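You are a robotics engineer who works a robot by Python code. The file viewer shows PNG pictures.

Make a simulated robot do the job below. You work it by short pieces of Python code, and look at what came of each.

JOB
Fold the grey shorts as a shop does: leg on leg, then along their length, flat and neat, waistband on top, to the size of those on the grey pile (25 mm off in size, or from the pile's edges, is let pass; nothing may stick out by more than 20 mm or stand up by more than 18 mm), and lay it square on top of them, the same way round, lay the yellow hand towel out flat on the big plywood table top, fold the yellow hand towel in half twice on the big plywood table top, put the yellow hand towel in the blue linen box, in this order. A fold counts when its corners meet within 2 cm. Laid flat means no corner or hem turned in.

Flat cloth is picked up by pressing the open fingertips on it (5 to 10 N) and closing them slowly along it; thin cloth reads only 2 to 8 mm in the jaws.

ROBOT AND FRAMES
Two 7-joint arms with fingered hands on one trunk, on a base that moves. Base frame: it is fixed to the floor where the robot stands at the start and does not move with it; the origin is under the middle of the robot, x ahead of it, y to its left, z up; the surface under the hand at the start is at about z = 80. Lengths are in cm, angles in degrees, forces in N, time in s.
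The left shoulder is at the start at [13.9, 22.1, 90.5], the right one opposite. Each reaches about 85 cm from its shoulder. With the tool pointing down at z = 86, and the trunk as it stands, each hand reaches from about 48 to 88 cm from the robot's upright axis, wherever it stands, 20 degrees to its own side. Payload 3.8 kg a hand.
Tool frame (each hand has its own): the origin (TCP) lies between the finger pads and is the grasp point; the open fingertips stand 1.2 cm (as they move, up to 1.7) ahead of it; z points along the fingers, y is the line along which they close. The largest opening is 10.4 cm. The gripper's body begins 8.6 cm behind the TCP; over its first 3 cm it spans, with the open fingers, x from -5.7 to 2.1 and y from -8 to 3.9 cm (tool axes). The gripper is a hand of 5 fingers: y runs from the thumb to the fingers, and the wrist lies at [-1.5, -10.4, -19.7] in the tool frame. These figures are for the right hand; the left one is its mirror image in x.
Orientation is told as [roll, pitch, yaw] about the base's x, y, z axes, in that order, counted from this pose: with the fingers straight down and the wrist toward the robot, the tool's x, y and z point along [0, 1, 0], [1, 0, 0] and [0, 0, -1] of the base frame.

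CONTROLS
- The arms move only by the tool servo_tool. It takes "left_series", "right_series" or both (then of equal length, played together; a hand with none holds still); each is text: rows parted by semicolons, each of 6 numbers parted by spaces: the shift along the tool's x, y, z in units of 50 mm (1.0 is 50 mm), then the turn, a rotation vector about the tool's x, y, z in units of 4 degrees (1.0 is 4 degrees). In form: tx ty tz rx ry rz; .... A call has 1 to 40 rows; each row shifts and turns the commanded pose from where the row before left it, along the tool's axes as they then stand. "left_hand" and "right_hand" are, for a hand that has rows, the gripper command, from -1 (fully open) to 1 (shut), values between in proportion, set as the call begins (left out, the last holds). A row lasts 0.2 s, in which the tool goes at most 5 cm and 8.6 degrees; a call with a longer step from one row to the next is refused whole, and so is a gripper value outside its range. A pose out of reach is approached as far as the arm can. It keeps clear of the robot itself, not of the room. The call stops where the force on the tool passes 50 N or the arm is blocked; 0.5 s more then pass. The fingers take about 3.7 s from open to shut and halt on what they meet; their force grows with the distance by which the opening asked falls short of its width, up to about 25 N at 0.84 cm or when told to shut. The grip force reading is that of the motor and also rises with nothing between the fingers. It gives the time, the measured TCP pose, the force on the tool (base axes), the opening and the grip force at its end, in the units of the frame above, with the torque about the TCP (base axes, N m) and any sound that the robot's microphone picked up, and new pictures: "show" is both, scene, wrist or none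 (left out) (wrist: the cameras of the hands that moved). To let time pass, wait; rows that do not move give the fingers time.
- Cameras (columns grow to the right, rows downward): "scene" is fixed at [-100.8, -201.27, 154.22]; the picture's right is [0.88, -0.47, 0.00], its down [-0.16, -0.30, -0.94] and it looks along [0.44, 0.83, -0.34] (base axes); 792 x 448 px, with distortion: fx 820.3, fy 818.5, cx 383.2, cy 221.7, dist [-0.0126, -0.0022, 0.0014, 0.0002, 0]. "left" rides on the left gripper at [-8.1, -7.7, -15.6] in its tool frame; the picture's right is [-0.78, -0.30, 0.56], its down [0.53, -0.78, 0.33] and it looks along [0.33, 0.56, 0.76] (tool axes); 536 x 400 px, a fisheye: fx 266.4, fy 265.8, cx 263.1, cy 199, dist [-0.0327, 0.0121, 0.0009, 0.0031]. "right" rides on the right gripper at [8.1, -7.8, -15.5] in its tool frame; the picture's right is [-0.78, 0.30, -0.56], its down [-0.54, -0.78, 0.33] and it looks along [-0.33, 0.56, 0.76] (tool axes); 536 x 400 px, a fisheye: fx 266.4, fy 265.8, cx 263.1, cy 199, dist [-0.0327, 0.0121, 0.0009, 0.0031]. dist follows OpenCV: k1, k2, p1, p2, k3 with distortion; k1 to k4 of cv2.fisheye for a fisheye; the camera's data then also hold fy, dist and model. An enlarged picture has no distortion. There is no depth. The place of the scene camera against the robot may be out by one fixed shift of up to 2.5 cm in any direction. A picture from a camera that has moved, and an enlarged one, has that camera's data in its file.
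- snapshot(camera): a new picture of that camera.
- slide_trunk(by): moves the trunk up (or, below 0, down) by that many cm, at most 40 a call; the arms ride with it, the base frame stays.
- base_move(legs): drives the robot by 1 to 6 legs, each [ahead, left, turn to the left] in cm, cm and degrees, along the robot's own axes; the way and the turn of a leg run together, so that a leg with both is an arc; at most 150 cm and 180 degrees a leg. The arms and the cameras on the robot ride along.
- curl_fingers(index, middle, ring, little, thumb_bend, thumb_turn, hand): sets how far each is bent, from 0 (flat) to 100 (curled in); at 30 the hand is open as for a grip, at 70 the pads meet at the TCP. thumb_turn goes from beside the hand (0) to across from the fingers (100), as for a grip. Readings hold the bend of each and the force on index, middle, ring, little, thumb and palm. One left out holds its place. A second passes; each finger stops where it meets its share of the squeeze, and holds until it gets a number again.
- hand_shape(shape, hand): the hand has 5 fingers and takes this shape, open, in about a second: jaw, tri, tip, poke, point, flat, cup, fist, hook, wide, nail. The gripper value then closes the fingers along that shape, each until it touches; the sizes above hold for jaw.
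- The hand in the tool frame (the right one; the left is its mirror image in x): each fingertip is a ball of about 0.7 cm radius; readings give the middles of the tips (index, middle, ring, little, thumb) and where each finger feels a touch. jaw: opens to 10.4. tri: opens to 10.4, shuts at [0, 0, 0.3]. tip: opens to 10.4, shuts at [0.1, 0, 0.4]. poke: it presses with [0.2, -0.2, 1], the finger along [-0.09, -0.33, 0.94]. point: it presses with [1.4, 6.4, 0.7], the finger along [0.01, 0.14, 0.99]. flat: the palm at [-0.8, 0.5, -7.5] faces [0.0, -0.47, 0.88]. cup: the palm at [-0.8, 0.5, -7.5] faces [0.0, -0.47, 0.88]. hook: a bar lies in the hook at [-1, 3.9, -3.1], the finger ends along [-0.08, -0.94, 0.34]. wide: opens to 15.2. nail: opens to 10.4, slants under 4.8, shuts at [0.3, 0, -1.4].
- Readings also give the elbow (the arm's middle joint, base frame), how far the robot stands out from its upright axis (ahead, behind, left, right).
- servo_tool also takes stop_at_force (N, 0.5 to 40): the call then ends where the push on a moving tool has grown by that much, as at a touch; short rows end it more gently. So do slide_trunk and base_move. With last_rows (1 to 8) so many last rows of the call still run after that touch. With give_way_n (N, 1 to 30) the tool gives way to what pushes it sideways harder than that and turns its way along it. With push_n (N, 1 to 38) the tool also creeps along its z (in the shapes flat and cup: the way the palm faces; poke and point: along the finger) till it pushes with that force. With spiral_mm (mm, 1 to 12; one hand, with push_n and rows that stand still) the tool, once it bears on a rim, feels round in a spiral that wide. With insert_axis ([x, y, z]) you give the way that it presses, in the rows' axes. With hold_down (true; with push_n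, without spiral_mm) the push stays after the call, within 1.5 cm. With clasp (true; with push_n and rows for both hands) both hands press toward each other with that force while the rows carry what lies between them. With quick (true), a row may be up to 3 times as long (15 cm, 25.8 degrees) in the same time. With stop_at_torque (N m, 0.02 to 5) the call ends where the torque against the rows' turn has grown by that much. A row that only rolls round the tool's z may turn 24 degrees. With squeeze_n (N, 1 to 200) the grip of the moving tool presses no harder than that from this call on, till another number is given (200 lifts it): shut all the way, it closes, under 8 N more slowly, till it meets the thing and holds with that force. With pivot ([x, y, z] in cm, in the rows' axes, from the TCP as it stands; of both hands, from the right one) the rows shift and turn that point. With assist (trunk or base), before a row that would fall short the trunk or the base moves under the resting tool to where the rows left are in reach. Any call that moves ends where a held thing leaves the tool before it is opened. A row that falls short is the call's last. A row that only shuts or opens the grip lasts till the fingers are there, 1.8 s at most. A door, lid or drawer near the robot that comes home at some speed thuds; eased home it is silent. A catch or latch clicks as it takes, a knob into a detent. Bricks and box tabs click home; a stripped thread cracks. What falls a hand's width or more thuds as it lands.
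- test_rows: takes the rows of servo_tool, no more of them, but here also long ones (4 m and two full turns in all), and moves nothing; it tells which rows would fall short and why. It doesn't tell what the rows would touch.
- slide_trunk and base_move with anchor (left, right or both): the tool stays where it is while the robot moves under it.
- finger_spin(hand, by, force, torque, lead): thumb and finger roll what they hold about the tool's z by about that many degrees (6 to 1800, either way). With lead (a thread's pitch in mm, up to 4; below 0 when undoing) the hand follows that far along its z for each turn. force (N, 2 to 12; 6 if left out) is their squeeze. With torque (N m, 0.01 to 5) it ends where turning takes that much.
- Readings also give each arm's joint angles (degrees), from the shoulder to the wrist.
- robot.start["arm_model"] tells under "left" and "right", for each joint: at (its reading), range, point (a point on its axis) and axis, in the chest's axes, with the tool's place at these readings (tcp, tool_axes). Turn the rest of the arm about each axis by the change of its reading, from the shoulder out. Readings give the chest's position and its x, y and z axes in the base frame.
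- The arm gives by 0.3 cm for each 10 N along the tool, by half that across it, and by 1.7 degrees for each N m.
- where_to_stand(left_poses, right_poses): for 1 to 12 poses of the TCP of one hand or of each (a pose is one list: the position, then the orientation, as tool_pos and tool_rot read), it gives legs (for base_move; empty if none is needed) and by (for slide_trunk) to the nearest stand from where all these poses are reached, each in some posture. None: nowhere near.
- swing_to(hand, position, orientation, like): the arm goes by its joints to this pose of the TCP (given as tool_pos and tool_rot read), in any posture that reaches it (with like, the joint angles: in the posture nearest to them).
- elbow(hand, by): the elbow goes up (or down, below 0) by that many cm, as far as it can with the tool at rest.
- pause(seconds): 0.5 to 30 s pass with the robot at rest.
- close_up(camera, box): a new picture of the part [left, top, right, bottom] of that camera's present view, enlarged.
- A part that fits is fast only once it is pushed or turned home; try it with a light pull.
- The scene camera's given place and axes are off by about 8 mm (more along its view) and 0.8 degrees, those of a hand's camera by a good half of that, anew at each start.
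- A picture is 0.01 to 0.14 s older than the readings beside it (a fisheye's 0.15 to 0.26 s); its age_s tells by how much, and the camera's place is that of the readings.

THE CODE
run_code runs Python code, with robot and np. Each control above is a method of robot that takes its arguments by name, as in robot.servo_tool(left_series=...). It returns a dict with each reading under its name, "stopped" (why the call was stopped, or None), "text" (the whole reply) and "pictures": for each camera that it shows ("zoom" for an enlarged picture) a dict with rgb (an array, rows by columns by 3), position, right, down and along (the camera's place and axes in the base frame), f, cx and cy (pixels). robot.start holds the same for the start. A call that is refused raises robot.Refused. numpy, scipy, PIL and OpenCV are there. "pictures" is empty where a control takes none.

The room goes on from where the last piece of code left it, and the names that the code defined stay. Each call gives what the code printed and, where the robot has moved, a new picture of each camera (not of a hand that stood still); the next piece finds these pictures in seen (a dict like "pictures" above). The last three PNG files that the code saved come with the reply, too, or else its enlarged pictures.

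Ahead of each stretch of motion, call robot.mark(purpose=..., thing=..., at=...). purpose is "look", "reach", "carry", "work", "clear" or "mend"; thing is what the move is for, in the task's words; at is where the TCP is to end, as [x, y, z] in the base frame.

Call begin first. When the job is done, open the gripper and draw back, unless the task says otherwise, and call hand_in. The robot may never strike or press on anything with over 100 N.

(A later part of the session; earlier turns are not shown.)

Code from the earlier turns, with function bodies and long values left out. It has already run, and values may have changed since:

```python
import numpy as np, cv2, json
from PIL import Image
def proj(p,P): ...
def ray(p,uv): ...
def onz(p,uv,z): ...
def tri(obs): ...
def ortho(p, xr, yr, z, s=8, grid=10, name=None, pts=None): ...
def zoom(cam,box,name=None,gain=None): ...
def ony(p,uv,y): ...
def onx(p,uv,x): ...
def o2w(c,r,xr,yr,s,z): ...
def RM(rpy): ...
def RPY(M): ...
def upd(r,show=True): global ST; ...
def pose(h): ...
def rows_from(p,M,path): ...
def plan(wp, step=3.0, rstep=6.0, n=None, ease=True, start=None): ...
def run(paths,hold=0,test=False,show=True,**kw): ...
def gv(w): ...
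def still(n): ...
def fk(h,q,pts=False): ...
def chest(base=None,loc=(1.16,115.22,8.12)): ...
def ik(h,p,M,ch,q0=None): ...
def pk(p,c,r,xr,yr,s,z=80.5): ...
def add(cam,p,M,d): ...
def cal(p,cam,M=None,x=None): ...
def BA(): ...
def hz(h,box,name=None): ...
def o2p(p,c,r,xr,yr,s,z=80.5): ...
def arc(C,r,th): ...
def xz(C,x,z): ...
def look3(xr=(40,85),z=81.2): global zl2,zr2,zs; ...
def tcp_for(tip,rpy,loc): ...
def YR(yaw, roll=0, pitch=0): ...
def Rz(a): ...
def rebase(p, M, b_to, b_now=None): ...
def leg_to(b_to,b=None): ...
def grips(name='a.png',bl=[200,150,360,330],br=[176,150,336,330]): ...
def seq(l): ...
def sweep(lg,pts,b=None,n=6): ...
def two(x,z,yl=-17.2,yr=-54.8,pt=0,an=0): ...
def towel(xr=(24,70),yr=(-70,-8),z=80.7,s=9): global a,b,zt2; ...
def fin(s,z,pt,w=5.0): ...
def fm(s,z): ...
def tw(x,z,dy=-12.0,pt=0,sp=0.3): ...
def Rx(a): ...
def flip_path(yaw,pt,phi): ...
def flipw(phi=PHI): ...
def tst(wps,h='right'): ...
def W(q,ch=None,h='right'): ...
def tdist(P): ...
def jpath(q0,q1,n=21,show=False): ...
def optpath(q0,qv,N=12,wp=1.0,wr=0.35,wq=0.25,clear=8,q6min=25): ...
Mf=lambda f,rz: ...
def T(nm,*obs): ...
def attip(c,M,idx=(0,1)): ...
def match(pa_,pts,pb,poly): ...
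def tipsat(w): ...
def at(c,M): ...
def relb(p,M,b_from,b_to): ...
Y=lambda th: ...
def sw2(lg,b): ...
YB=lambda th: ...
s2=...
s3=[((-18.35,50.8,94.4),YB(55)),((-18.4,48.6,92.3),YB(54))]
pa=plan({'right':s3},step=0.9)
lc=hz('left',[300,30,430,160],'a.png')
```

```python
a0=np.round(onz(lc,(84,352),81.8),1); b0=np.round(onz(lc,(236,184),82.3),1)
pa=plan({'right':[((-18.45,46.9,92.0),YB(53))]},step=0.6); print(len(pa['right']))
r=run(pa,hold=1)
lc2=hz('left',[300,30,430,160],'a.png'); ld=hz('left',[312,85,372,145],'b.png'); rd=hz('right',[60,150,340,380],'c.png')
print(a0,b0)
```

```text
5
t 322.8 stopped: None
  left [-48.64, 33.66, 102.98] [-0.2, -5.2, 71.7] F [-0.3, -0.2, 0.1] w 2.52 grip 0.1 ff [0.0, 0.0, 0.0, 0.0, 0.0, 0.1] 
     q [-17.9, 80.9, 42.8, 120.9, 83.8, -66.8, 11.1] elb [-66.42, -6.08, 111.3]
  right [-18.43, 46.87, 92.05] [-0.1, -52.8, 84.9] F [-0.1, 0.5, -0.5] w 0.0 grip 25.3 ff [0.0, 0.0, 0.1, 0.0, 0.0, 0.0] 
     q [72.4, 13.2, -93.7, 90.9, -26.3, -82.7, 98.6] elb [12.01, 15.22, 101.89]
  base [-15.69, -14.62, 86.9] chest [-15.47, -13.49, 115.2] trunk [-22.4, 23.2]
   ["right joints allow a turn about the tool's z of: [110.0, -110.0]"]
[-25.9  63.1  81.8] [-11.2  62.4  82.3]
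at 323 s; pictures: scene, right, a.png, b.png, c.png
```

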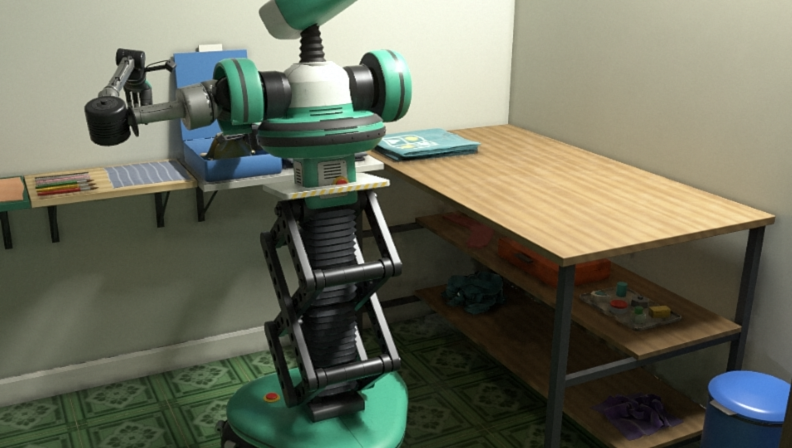

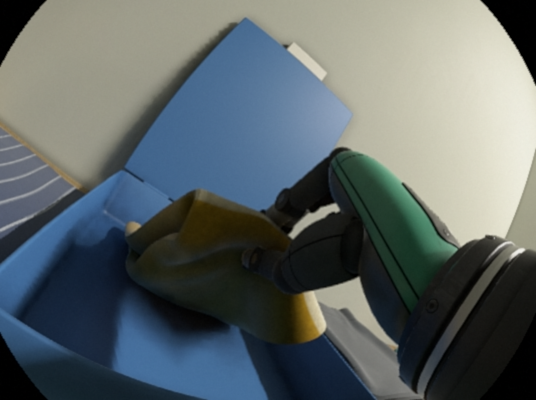

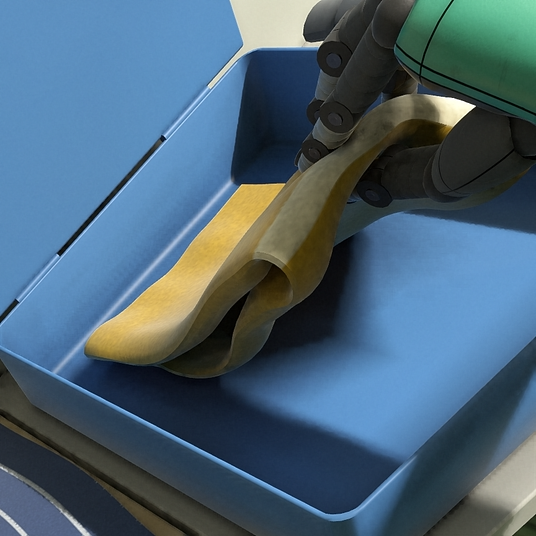

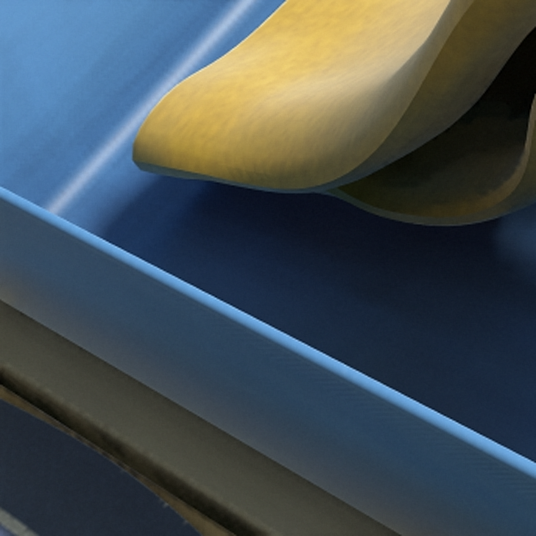

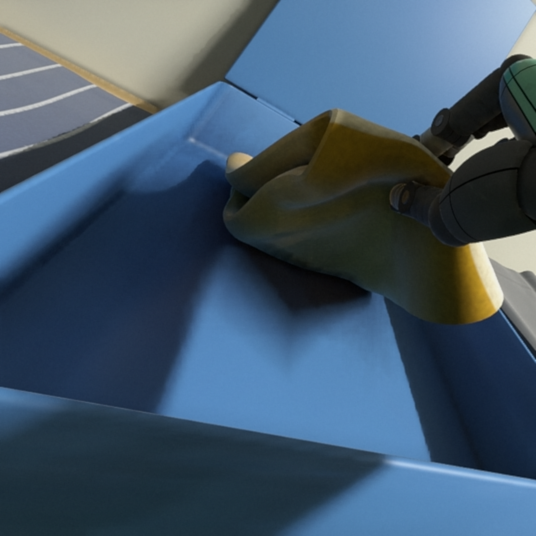

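```python
pa=plan({'right':[((-18.45,45.5,91.9),YB(52))]},step=0.5); print(len(pa['right']))
r=run(pa,hold=1)
lc2=hz('left',[300,30,430,160],'a.png'); ld=hz('left',[312,85,372,145],'b.png'); rd=hz('right',[60,150,340,380],'c.png')
```

```text
5
t 324.2 stopped: None
  left [-48.64, 33.66, 103.0] [-0.2, -5.2, 71.7] F [-0.2, -0.1, 0.2] w 2.52 grip 0.2 ff [0.1, 0.1, 0.0, 0.0, 0.0, 0.0] 
     q [-17.8, 80.9, 42.9, 120.9, 83.8, -66.9, 11.1] elb [-66.42, -6.08, 111.3]
  right [-18.53, 45.52, 91.81] [-0.5, -52.1, 86.1] F [-0.2, 0.5, -0.6] w 0.0 grip 24.9 ff [0.0, 0.1, 0.0, 0.0, 0.1, 0.0] 
     q [72.7, 14.3, -94.7, 94.1, -25.6, -83.9, 98.3] elb [12.58, 15.08, 101.9]
  base [-15.69, -14.63, 86.9] chest [-15.47, -13.49, 115.16] trunk [-22.4, 23.2]
   ["right joints allow a turn about the tool's z of: [110.0, -110.0]"]
at 324 s; pictures: scene, right, a.png, b.png, c.png
```

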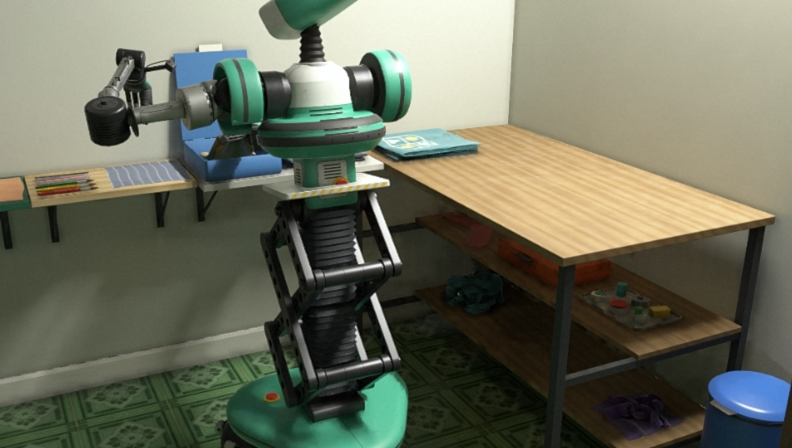

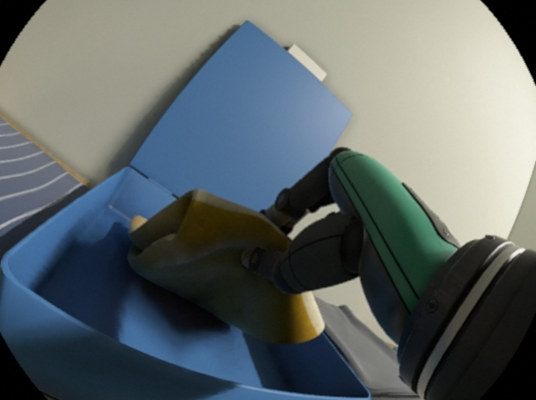

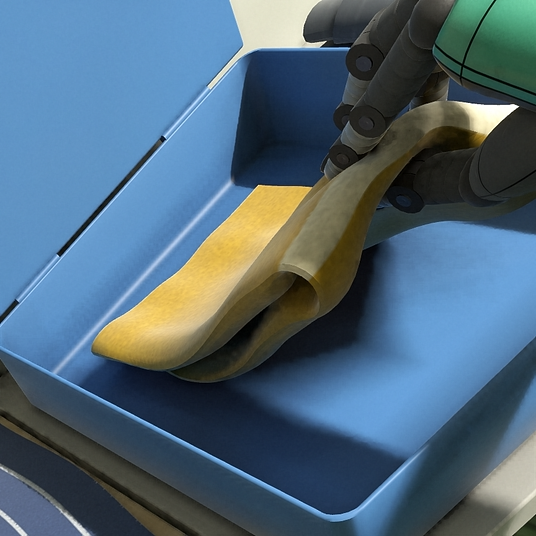

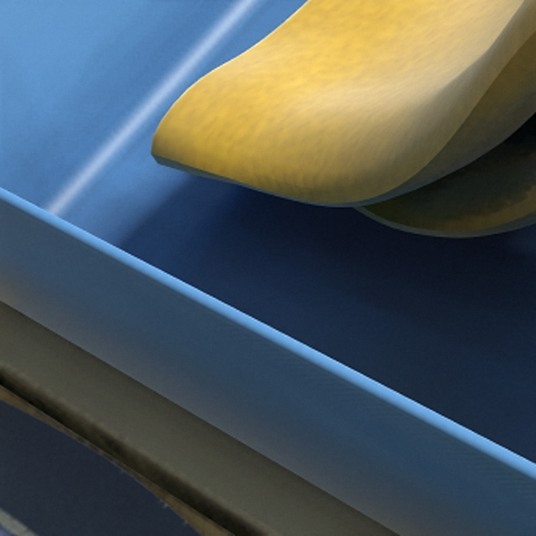

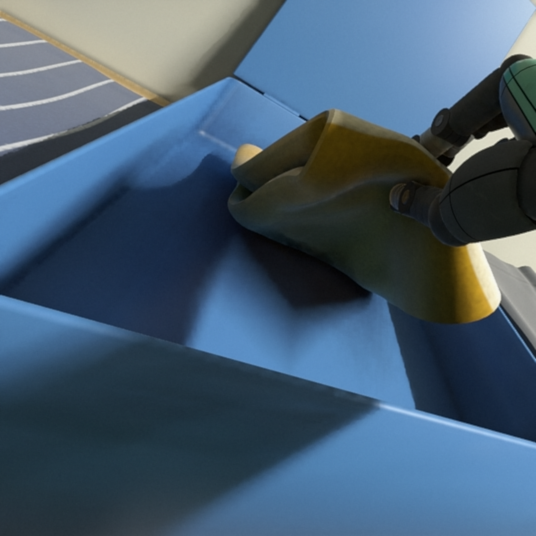

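```python
pa=plan({'right':[((-18.55,45.2,89.6),YB(45)),((-18.6,45.1,87.2),YB(37))]},step=0.8,rstep=3); print(len(pa['right']))
r=run(pa,hold=1,stop_at_force=3)
lc2=hz('left',[300,20,480,190],'a.png'); zb=cal(zoom('scene',[170,100,300,190],'b.png'),'scene'); rd=hz('right',[60,150,340,380],'c.png')
```

```text
8
t 326.9 stopped: None
  left [-48.64, 33.65, 102.98] [-0.2, -5.2, 71.7] F [-0.3, -0.2, 0.1] w 2.52 grip 0.1 ff [0.1, 0.0, 0.0, 0.0, 0.0, 0.1] 
     q [-17.9, 80.9, 42.8, 120.9, 83.8, -66.8, 11.1] elb [-66.42, -6.08, 111.3]
  right [-18.59, 45.11, 87.24] [0.3, -37.2, 84.8] F [-0.2, 0.0, 0.0] w 0.0 grip 25.2 ff [0.0, 0.1, 0.0, 0.1, 0.0, 0.0] 
     q [70.8, 13.7, -90.4, 92.1, -11.8, -80.6, 93.6] elb [12.19, 14.81, 101.31]
  base [-15.69, -14.63, 86.9] chest [-15.47, -13.5, 115.19] trunk [-22.4, 23.2]
   ["right joints allow a turn about the tool's z of: [110.0, -100.0]"]
at 327 s; pictures: scene, right, a.png, b.png, c.png
```

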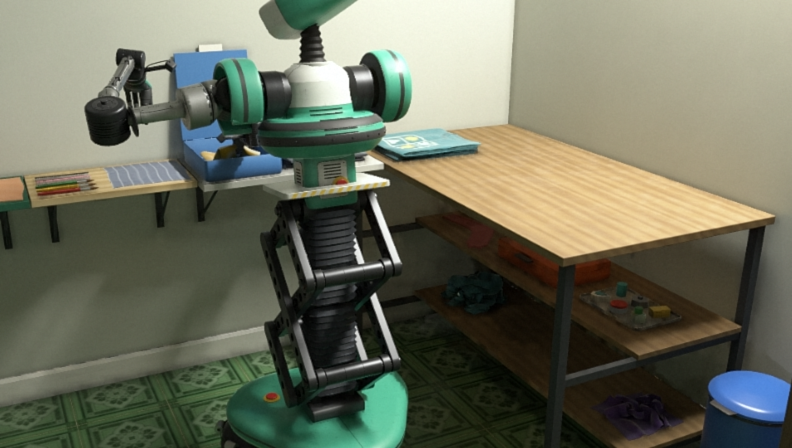

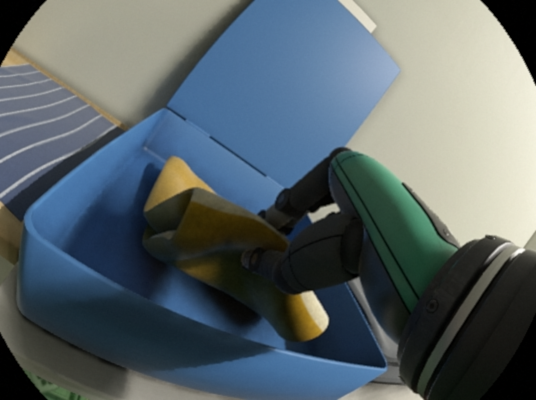

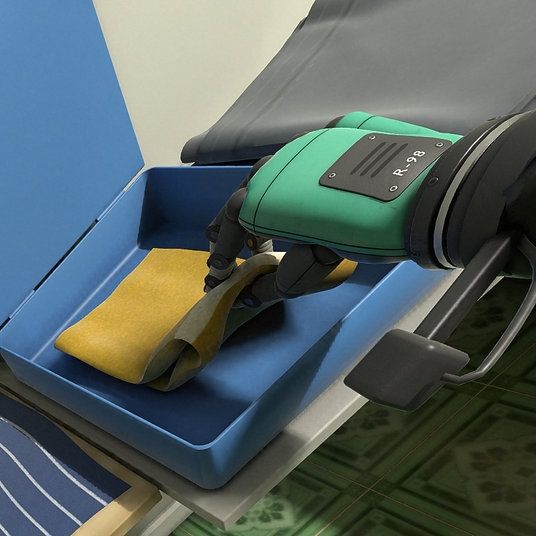

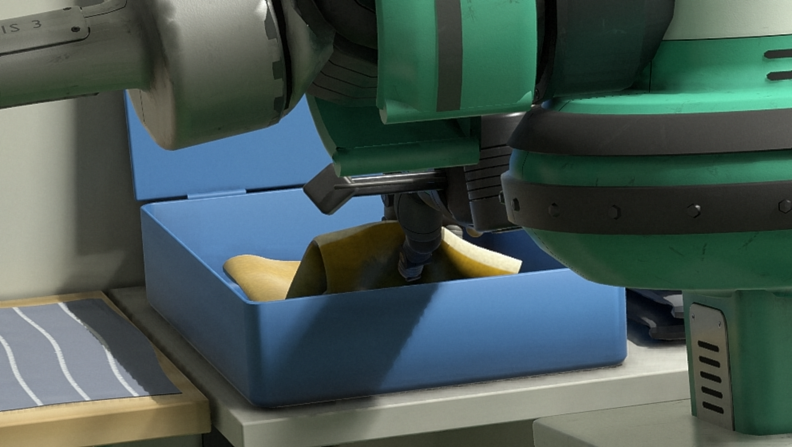

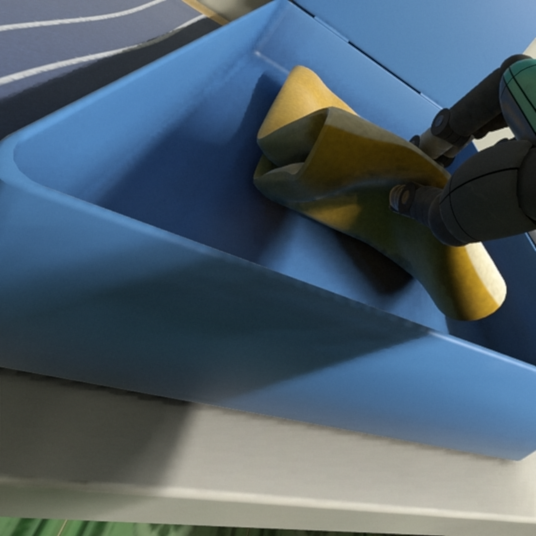

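```python
p,M=pose('right')
robot.mark(purpose='clear',thing='yellow hand towel in the blue linen box',at=[-18.6,38.0,96.0])
p0=np.array([-18.6,45.0,87.2]); M0_=YB(32)
pa=plan({'right':[(p0,M0_)]},n=7,ease=False)['right']
pb=plan({'right':[((-18.6,43.0,88.0),YB(29)),((-18.6,41.0,89.8),YB(29)),((-18.6,38.5,94.5),YB(26))]},step=0.9,start={'right':(p0,M0_)})['right']
print(len(pa),len(pb))
r=run({'right':pa+pb},hold=2,right_hand=gv(4.6))
lc2=hz('left',[290,30,470,190],'a.png'); zb=cal(zoom('scene',[170,100,300,190],'b.png'),'scene'); rd=hz('right',[60,150,340,380],'c.png')
```

```text
7 14
t 331.9 stopped: None
  left [-48.64, 33.65, 102.99] [-0.2, -5.2, 71.7] F [-0.1, -0.1, 0.1] w 2.52 grip 0.1 ff [0.1, 0.0, 0.1, 0.0, 0.0, 0.1] 
     q [-17.8, 80.9, 42.9, 120.9, 83.8, -66.9, 11.1] elb [-66.42, -6.08, 111.3]
  right [-18.53, 38.53, 94.58] [0.2, -25.8, 85.5] F [-0.3, 0.0, 0.0] w 4.68 grip 0.0 ff [0.1, 0.0, 0.1, 0.0, 0.1, 0.0] 
     q [75.4, 17.0, -81.2, 109.7, 6.8, -94.6, 82.7] elb [13.98, 15.7, 103.89]
  base [-15.69, -14.63, 86.9] chest [-15.48, -13.49, 115.12] trunk [-22.4, 23.2]
   ["right joints allow a turn about the tool's z of: [30.0, -250.0]"]
at 332 s; pictures: scene, right, a.png, b.png, c.png
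```

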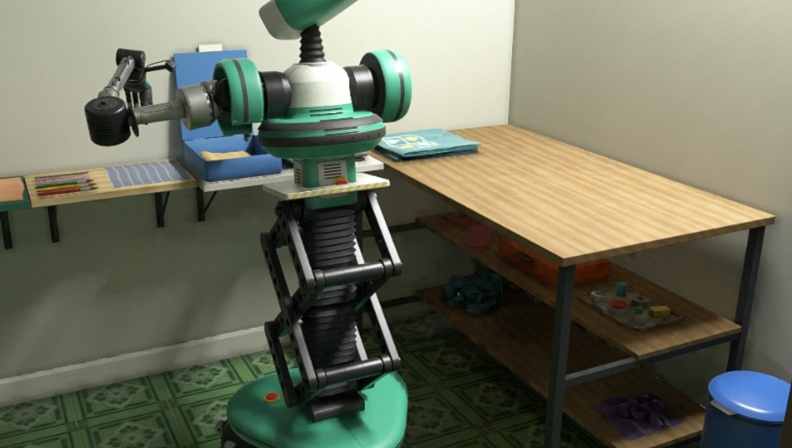

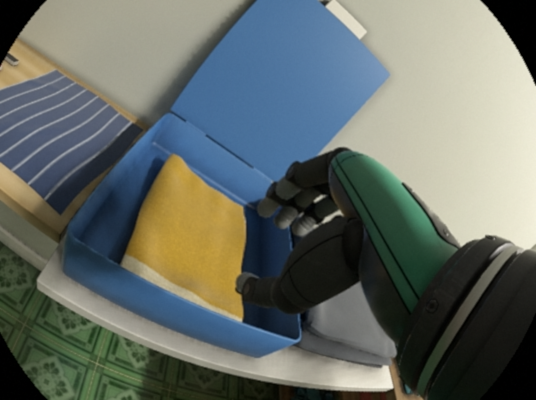

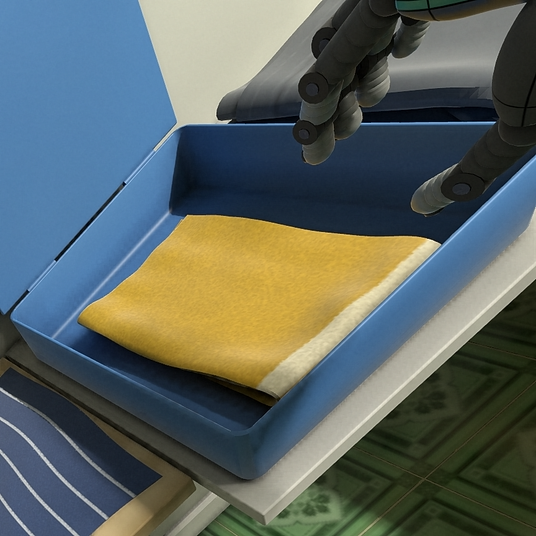

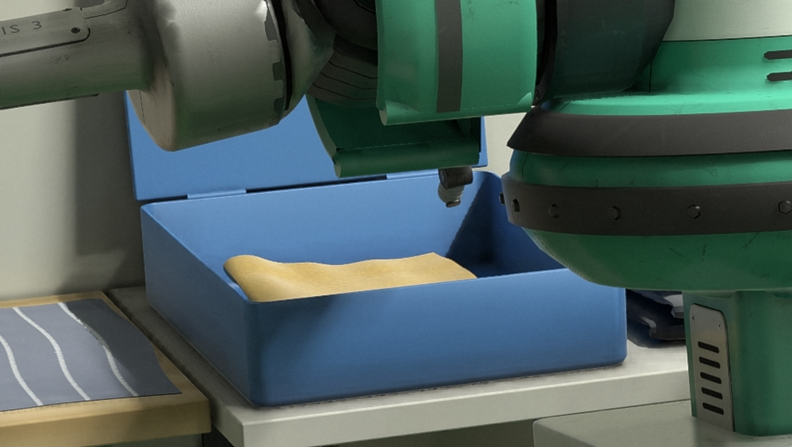

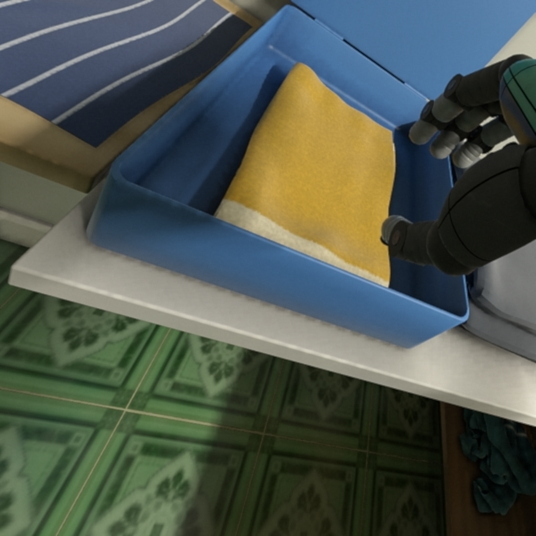

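```python
ld=zoom('left',[315,90,405,160],'a.png',gain=(0,140)); ld=cal(ld,'left')
le=hz('left',[315,60,445,165]); re=hz('right',[110,140,260,330])
ortho(le,(-32,-5),(35,67),82.8,20,name='t1.png',grid=5); ortho(re,(-32,-5),(35,67),82.8,20,name='t2.png',grid=5)
Image.fromarray(np.hstack([np.array(Image.open('t1.png')),np.array(Image.open('t2.png'))])).save('b.png')
zoom('left',[315,90,405,160],'a.png',gain=(0,140)); zoom('scene',[195,140,255,170],'c.png',gain=(0,200))
T('top left',(lc2,(80,320)),(rd,(299,64)),(zb,(224,262))); T('top right',(lc2,(187,215)),(rd,(393,132)),(zb,(435,252)))
```

```text
top left [-25.8  60.6  83.6] [0.22, 0.03, 0.23]
top right [-11.   60.4  82.4] [0.26, 0.13, 0.29]
at 332 s; pictures: b.png, a.png, c.png
```

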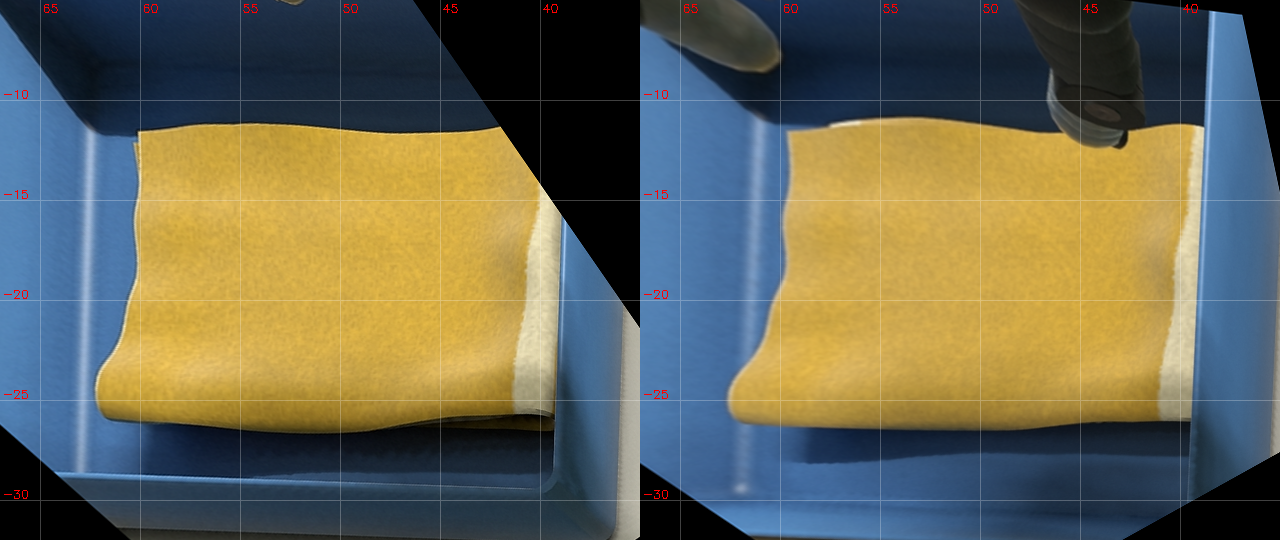

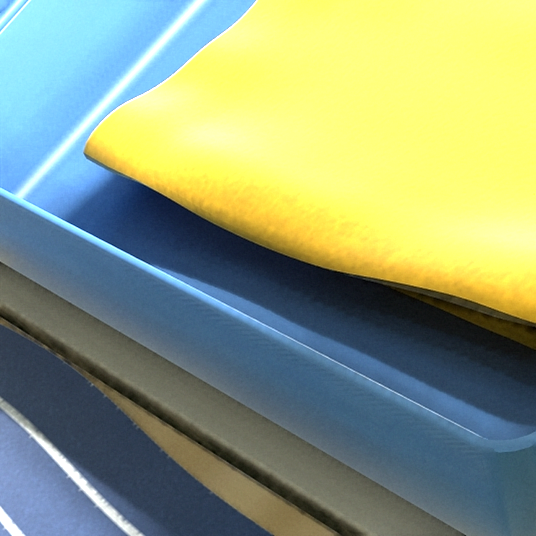

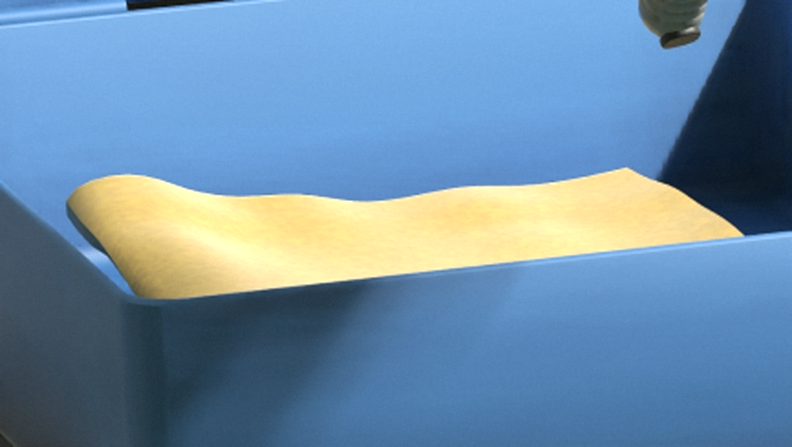

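```python
pa=plan({'right':[((-12,36,101),YR(88,0,-22)),((5,33,103),YR(93,0,-12))]},step=3,rstep=6); print(len(pa['right']))
r=run(pa,test=True)
if 'every row is in reach' in r['text']:
    robot.mark(purpose='clear',thing='blue linen box with the yellow hand towel',at=[5,33,103])
    r=run(pa,hold=3,right_hand=-1)
    p_=robot.snapshot(camera='right')['pictures']['right']
    re=hz('right',[40,70,230,270],'a.png')
```

```text
12
every row is in reach
right fingertips at the last pose, as now bent (base frame): [[4.2, 36.0, 103.3], [5.9, 36.1, 103.3], [7.6, 36.2, 103.7], [9.1, 36.2, 104.9], [5.1, 30.0, 102.1]]
t 334.9 stopped: None
  left [-48.64, 33.66, 102.99] [-0.2, -5.2, 71.7] F [-0.2, 0.0, 0.1] w 2.52 grip 0.1 ff [0.0, 0.1, 0.1, 0.0, 0.0, 0.0] 
     q [-17.8, 80.9, 42.9, 120.9, 83.9, -67.0, 11.1] elb [-66.42, -6.08, 111.3]
  right [4.97, 32.93, 103.1] [-0.1, -12.2, 92.9] F [-0.4, -0.1, 0.0] w 9.51 grip 0.0 ff [0.0, 0.0, 0.0, 0.0, 0.0, 0.0] 
     q [72.2, 66.2, -51.3, 133.9, 51.6, -79.9, 55.9] elb [33.3, 1.18, 110.08]
  base [-15.69, -14.62, 86.9] chest [-15.49, -13.47, 115.1] trunk [-22.4, 23.2]
   ["right joints allow a turn about the tool's z of: [110.0, -220.0]"]
at 335 s; pictures: scene, right, a.png
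```

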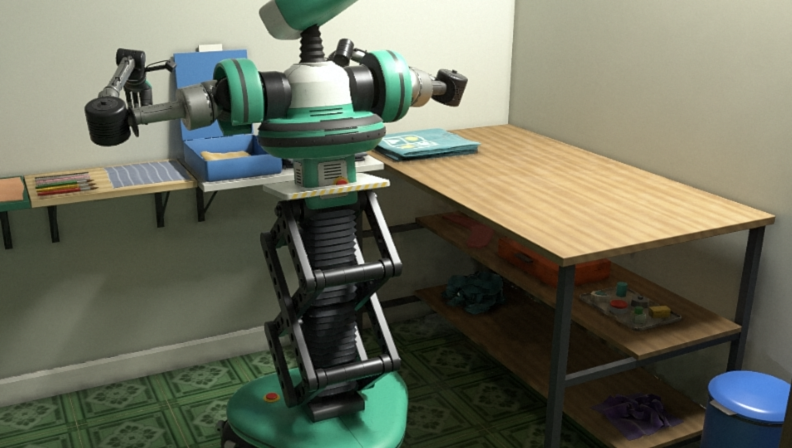

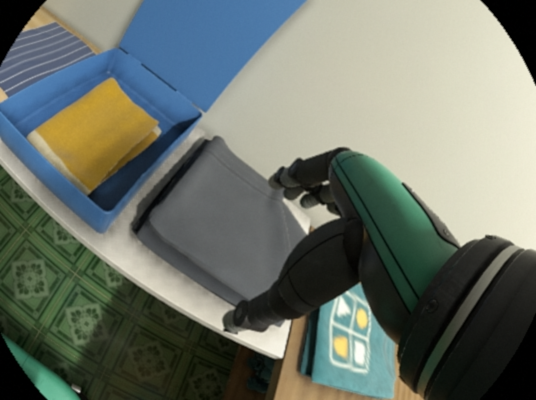

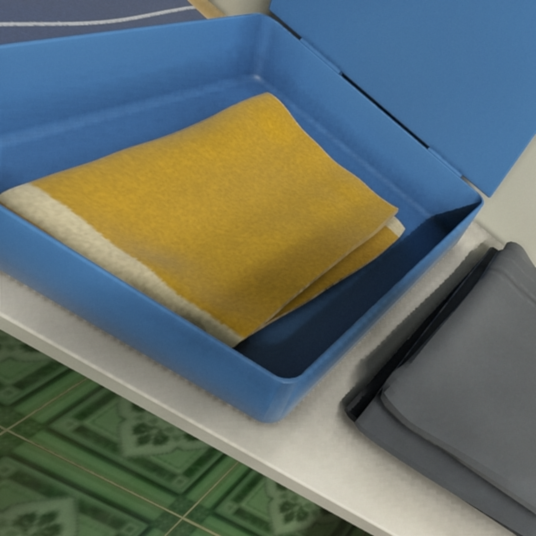

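```python
rf=hz('right',[135,108,175,148],'a.png')
le2=hz('left',[330,60,380,110],'b.png')
rp=hz('right',[125,125,325,330],'c.png')
T('L4',(re,(398,209)),(lc2,(187,215)),(zb,(435,252)))
for z in (81.2,81.6): print(z,np.round(onz(re,(404,229),z),1),np.round(onz(re,(397,237),z),1))
```

```text
L4 [-11.4  59.9  82.8] [0.22, 0.27, 0.46]
81.2 [-10.2  59.9  81.2] [-10.1  58.3  81.2]
81.6 [-10.1  59.5  81.6] [-10.   57.9  81.6]
at 338 s; pictures: a.png, b.png, c.png
```

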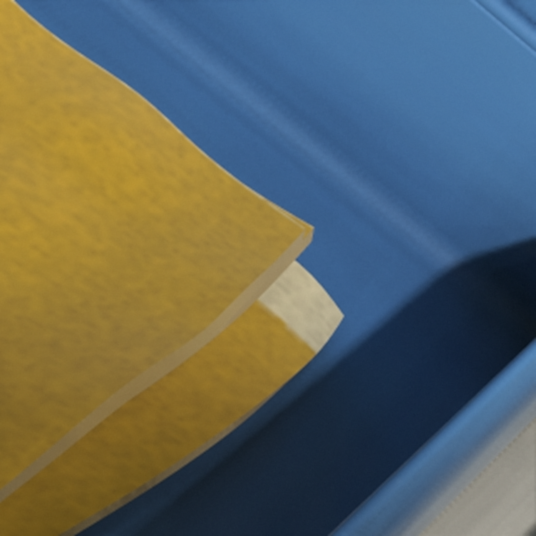

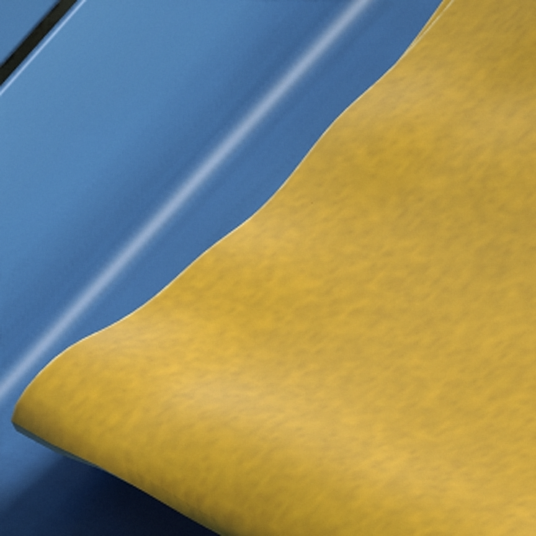

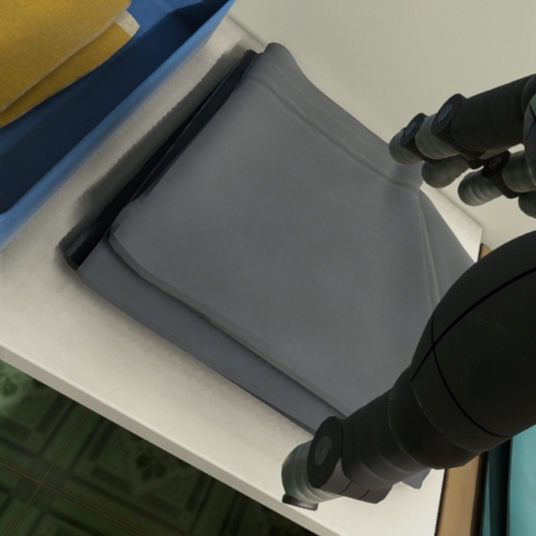

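Request:
hand_in()

```text
Handed in.
```

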